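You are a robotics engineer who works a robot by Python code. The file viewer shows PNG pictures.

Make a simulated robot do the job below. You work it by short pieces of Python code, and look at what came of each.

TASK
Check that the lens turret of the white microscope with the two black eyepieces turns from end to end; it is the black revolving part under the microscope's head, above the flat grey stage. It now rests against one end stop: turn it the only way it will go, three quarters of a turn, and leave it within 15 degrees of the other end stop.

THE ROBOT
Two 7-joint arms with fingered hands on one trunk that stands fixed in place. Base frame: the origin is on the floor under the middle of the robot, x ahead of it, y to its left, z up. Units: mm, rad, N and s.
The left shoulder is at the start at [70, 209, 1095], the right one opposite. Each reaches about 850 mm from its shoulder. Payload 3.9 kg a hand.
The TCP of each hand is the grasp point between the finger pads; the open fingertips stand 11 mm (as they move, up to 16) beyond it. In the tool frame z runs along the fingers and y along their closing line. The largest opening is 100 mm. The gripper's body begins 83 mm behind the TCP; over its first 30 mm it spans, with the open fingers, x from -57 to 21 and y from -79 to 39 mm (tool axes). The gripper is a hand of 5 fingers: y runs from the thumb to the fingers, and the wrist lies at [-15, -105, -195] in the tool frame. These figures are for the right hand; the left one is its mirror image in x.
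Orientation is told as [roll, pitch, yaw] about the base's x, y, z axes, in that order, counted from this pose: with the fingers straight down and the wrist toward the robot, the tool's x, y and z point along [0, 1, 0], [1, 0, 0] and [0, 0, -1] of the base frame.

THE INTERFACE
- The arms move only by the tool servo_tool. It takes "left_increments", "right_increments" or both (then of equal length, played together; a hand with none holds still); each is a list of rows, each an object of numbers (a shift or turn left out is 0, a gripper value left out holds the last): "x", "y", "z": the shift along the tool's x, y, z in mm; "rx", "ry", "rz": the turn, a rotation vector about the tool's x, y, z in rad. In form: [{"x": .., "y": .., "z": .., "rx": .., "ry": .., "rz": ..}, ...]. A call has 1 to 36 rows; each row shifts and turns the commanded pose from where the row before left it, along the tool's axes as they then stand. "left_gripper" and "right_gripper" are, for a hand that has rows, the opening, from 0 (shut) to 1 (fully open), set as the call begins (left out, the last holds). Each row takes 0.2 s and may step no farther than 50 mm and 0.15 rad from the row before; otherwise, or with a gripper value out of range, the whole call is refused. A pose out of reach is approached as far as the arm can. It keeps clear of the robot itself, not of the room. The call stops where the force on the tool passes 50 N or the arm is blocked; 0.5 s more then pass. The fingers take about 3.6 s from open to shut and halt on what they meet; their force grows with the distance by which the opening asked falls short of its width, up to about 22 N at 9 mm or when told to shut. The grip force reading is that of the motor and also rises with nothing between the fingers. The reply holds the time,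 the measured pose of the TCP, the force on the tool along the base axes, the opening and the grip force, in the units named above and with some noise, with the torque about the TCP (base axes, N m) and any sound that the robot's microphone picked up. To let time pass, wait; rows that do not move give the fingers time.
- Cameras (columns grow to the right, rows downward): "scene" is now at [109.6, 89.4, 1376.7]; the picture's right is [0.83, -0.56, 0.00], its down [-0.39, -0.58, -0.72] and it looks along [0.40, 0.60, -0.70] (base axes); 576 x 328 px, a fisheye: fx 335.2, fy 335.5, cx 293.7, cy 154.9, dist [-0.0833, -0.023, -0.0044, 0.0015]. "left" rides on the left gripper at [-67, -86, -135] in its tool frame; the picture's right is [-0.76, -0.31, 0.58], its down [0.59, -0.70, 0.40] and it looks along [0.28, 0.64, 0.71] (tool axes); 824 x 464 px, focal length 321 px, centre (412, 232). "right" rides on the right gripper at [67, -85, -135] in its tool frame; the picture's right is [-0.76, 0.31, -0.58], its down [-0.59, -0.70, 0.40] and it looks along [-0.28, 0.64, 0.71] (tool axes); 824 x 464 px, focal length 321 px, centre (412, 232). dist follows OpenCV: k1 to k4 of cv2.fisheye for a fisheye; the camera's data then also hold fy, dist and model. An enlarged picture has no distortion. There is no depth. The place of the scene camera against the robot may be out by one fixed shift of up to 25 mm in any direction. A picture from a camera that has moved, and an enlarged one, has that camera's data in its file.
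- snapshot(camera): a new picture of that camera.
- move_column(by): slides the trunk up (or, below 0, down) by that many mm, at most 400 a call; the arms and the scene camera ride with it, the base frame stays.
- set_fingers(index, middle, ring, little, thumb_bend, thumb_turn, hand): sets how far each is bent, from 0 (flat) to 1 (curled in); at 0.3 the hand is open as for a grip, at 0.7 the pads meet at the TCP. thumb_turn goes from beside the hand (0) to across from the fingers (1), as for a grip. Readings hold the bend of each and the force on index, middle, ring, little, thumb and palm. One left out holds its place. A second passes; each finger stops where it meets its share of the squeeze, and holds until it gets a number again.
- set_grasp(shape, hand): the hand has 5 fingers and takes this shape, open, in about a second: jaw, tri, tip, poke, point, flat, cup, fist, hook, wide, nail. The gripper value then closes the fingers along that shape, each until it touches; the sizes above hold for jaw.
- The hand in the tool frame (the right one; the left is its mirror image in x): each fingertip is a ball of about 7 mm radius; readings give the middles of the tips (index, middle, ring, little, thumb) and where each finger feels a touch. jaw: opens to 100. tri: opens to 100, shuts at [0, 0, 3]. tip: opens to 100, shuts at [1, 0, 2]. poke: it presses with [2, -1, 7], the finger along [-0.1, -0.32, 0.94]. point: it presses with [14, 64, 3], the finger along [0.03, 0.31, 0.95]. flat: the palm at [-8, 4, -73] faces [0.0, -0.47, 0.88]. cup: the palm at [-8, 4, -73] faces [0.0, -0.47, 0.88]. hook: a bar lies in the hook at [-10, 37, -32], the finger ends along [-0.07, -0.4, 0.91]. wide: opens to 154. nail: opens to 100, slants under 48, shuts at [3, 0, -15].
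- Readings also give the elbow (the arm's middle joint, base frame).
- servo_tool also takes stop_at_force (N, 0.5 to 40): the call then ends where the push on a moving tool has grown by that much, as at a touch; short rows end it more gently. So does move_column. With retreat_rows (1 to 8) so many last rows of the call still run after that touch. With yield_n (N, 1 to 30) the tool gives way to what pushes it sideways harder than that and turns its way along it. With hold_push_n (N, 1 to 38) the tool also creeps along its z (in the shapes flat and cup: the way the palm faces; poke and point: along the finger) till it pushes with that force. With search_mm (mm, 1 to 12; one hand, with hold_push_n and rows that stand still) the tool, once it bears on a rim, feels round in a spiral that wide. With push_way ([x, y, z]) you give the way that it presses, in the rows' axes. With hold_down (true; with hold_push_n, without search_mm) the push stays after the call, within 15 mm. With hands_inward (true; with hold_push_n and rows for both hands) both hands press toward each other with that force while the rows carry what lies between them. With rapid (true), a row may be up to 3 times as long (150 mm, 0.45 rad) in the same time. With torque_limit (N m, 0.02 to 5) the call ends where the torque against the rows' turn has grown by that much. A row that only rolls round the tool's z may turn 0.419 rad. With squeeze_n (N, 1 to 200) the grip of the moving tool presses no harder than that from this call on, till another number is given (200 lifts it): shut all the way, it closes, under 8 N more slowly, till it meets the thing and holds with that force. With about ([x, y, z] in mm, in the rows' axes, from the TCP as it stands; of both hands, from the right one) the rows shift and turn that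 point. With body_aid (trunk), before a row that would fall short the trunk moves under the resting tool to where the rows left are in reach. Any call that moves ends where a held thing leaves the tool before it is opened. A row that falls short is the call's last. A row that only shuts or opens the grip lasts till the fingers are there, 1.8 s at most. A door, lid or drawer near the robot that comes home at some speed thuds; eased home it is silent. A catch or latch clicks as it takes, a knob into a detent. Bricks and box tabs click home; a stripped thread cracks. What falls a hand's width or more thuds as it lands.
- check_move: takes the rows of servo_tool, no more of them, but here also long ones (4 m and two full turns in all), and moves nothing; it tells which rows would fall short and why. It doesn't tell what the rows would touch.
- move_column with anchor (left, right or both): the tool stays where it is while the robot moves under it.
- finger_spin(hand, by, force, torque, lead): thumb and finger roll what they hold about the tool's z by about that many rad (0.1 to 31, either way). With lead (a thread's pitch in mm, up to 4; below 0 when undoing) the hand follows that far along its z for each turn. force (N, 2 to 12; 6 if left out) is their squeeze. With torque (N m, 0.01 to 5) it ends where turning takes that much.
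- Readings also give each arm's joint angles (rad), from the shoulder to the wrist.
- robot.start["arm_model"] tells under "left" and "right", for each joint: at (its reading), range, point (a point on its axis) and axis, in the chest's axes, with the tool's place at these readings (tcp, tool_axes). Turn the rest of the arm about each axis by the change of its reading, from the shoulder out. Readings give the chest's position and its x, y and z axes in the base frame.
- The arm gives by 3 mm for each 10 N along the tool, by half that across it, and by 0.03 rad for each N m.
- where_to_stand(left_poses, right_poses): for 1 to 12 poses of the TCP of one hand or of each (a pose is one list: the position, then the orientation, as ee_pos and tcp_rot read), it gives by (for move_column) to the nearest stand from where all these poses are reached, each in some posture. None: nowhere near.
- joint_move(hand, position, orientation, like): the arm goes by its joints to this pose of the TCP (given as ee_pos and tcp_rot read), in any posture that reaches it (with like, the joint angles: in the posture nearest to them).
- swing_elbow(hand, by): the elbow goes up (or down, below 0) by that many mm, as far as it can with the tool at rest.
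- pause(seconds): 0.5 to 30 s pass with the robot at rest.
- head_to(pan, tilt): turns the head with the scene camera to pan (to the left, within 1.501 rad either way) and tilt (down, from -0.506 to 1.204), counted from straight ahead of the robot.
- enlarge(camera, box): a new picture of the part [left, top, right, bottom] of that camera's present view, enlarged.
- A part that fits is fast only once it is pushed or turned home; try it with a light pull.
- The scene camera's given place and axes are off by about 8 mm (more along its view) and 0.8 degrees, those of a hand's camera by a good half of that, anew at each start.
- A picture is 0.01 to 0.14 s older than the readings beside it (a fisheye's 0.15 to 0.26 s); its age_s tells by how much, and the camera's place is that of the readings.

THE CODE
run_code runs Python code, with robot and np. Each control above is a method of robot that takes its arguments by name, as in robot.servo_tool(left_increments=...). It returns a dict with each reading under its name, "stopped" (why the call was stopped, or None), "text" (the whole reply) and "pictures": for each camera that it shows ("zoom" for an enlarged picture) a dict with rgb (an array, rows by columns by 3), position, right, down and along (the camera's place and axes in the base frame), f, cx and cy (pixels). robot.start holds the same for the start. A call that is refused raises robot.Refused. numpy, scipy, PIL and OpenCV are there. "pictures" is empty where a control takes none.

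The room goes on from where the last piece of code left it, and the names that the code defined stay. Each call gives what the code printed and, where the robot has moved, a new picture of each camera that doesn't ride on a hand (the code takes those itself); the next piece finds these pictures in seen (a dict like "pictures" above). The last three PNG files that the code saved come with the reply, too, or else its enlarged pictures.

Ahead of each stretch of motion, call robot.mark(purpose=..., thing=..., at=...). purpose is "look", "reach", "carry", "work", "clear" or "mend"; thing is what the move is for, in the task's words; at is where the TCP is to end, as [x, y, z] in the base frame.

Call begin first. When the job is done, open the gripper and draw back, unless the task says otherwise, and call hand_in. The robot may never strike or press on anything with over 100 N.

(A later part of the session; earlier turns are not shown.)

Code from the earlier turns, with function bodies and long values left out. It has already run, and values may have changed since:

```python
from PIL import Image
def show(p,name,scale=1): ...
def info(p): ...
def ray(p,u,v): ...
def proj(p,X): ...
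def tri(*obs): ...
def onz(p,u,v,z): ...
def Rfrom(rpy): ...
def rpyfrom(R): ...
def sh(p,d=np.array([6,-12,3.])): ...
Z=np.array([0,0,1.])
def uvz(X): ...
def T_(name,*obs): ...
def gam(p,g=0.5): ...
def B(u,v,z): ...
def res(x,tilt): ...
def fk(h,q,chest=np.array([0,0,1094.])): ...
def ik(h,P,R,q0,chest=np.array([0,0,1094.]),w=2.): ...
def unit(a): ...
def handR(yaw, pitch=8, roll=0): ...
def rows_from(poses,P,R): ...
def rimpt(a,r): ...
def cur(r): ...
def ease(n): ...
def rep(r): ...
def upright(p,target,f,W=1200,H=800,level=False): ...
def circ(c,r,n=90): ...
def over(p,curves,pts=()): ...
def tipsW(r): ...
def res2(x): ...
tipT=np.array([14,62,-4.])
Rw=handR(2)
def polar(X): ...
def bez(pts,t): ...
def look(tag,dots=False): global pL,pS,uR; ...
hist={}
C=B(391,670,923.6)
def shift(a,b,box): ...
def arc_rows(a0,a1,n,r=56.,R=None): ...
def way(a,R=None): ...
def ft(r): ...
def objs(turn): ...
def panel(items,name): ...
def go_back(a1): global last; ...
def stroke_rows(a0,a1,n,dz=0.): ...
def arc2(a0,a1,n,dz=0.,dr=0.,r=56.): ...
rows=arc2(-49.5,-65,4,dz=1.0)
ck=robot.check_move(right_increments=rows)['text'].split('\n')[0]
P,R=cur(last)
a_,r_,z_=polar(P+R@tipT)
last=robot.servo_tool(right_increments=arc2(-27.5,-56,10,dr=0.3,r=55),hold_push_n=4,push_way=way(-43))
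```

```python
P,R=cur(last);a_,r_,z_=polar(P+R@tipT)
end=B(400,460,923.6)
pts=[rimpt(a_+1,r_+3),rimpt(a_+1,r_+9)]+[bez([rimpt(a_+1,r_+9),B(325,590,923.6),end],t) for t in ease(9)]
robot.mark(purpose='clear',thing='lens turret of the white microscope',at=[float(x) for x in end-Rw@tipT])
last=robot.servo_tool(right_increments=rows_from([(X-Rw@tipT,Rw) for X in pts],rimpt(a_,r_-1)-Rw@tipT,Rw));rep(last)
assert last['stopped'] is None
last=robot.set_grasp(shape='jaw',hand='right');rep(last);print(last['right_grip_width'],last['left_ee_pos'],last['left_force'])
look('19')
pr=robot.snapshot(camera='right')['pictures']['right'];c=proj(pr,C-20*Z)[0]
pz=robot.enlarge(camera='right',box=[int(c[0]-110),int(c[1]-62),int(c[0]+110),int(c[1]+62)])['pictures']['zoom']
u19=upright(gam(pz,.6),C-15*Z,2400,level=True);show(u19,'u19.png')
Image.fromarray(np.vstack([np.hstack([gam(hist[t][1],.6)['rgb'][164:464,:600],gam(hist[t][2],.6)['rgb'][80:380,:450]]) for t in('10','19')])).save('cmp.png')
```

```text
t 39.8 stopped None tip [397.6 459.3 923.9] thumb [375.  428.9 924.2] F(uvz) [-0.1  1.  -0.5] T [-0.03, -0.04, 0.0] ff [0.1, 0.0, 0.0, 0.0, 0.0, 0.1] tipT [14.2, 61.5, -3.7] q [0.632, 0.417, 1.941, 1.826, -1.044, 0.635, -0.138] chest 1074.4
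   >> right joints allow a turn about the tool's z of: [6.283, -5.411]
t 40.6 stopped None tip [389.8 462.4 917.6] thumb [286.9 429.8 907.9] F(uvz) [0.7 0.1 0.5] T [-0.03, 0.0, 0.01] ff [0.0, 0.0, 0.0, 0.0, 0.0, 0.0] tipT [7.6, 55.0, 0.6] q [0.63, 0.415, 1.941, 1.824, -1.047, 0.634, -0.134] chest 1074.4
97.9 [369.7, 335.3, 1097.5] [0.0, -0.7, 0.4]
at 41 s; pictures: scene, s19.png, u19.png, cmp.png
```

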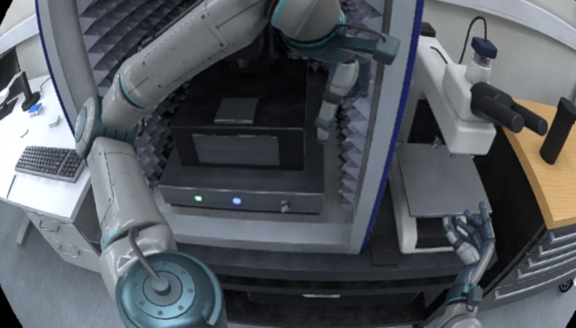

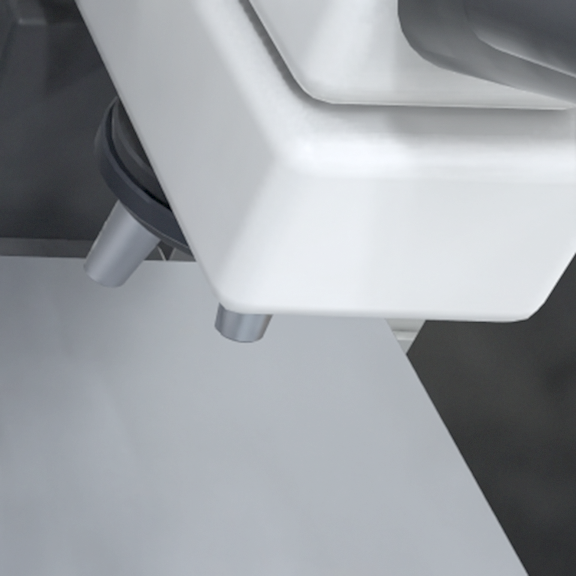

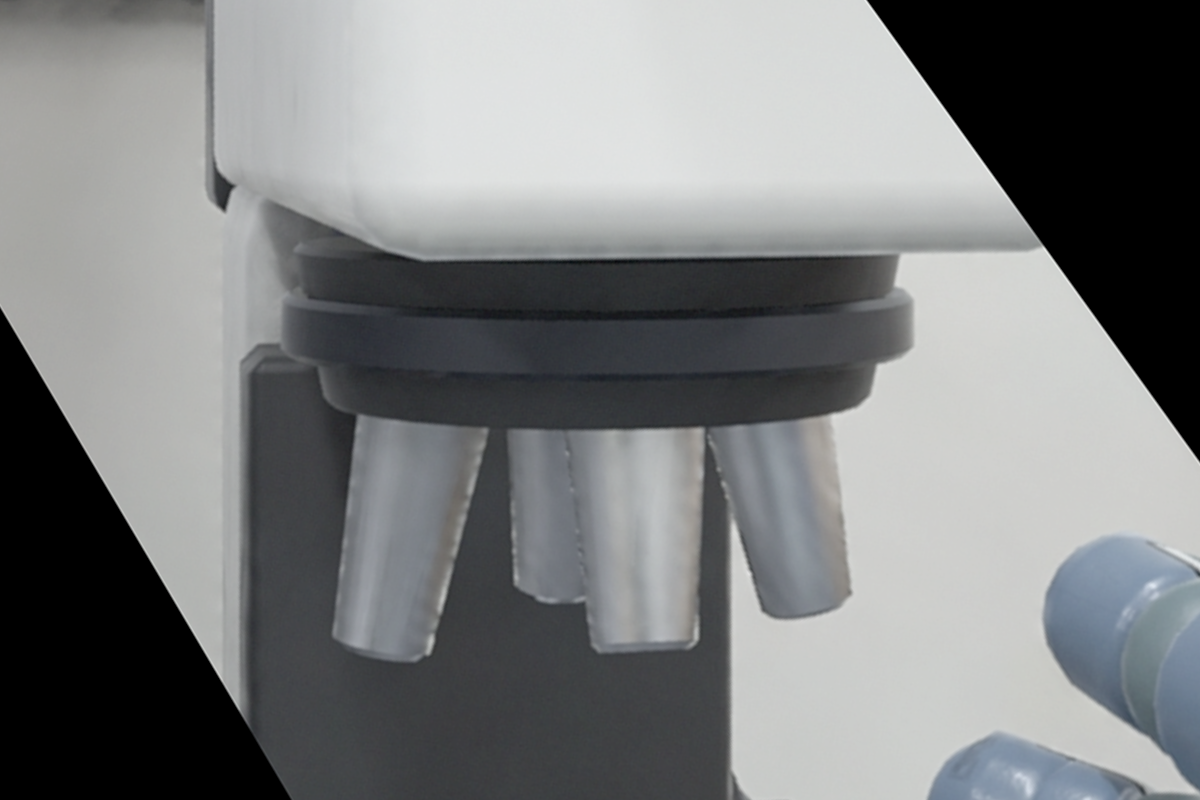

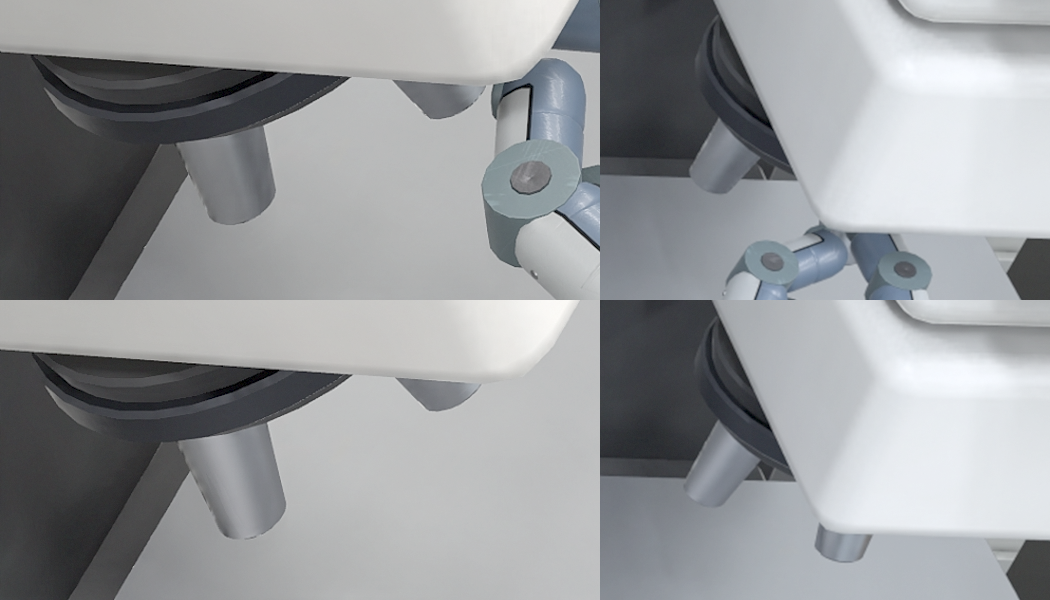

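Request:
hand_in()

```text
Handed in.
```

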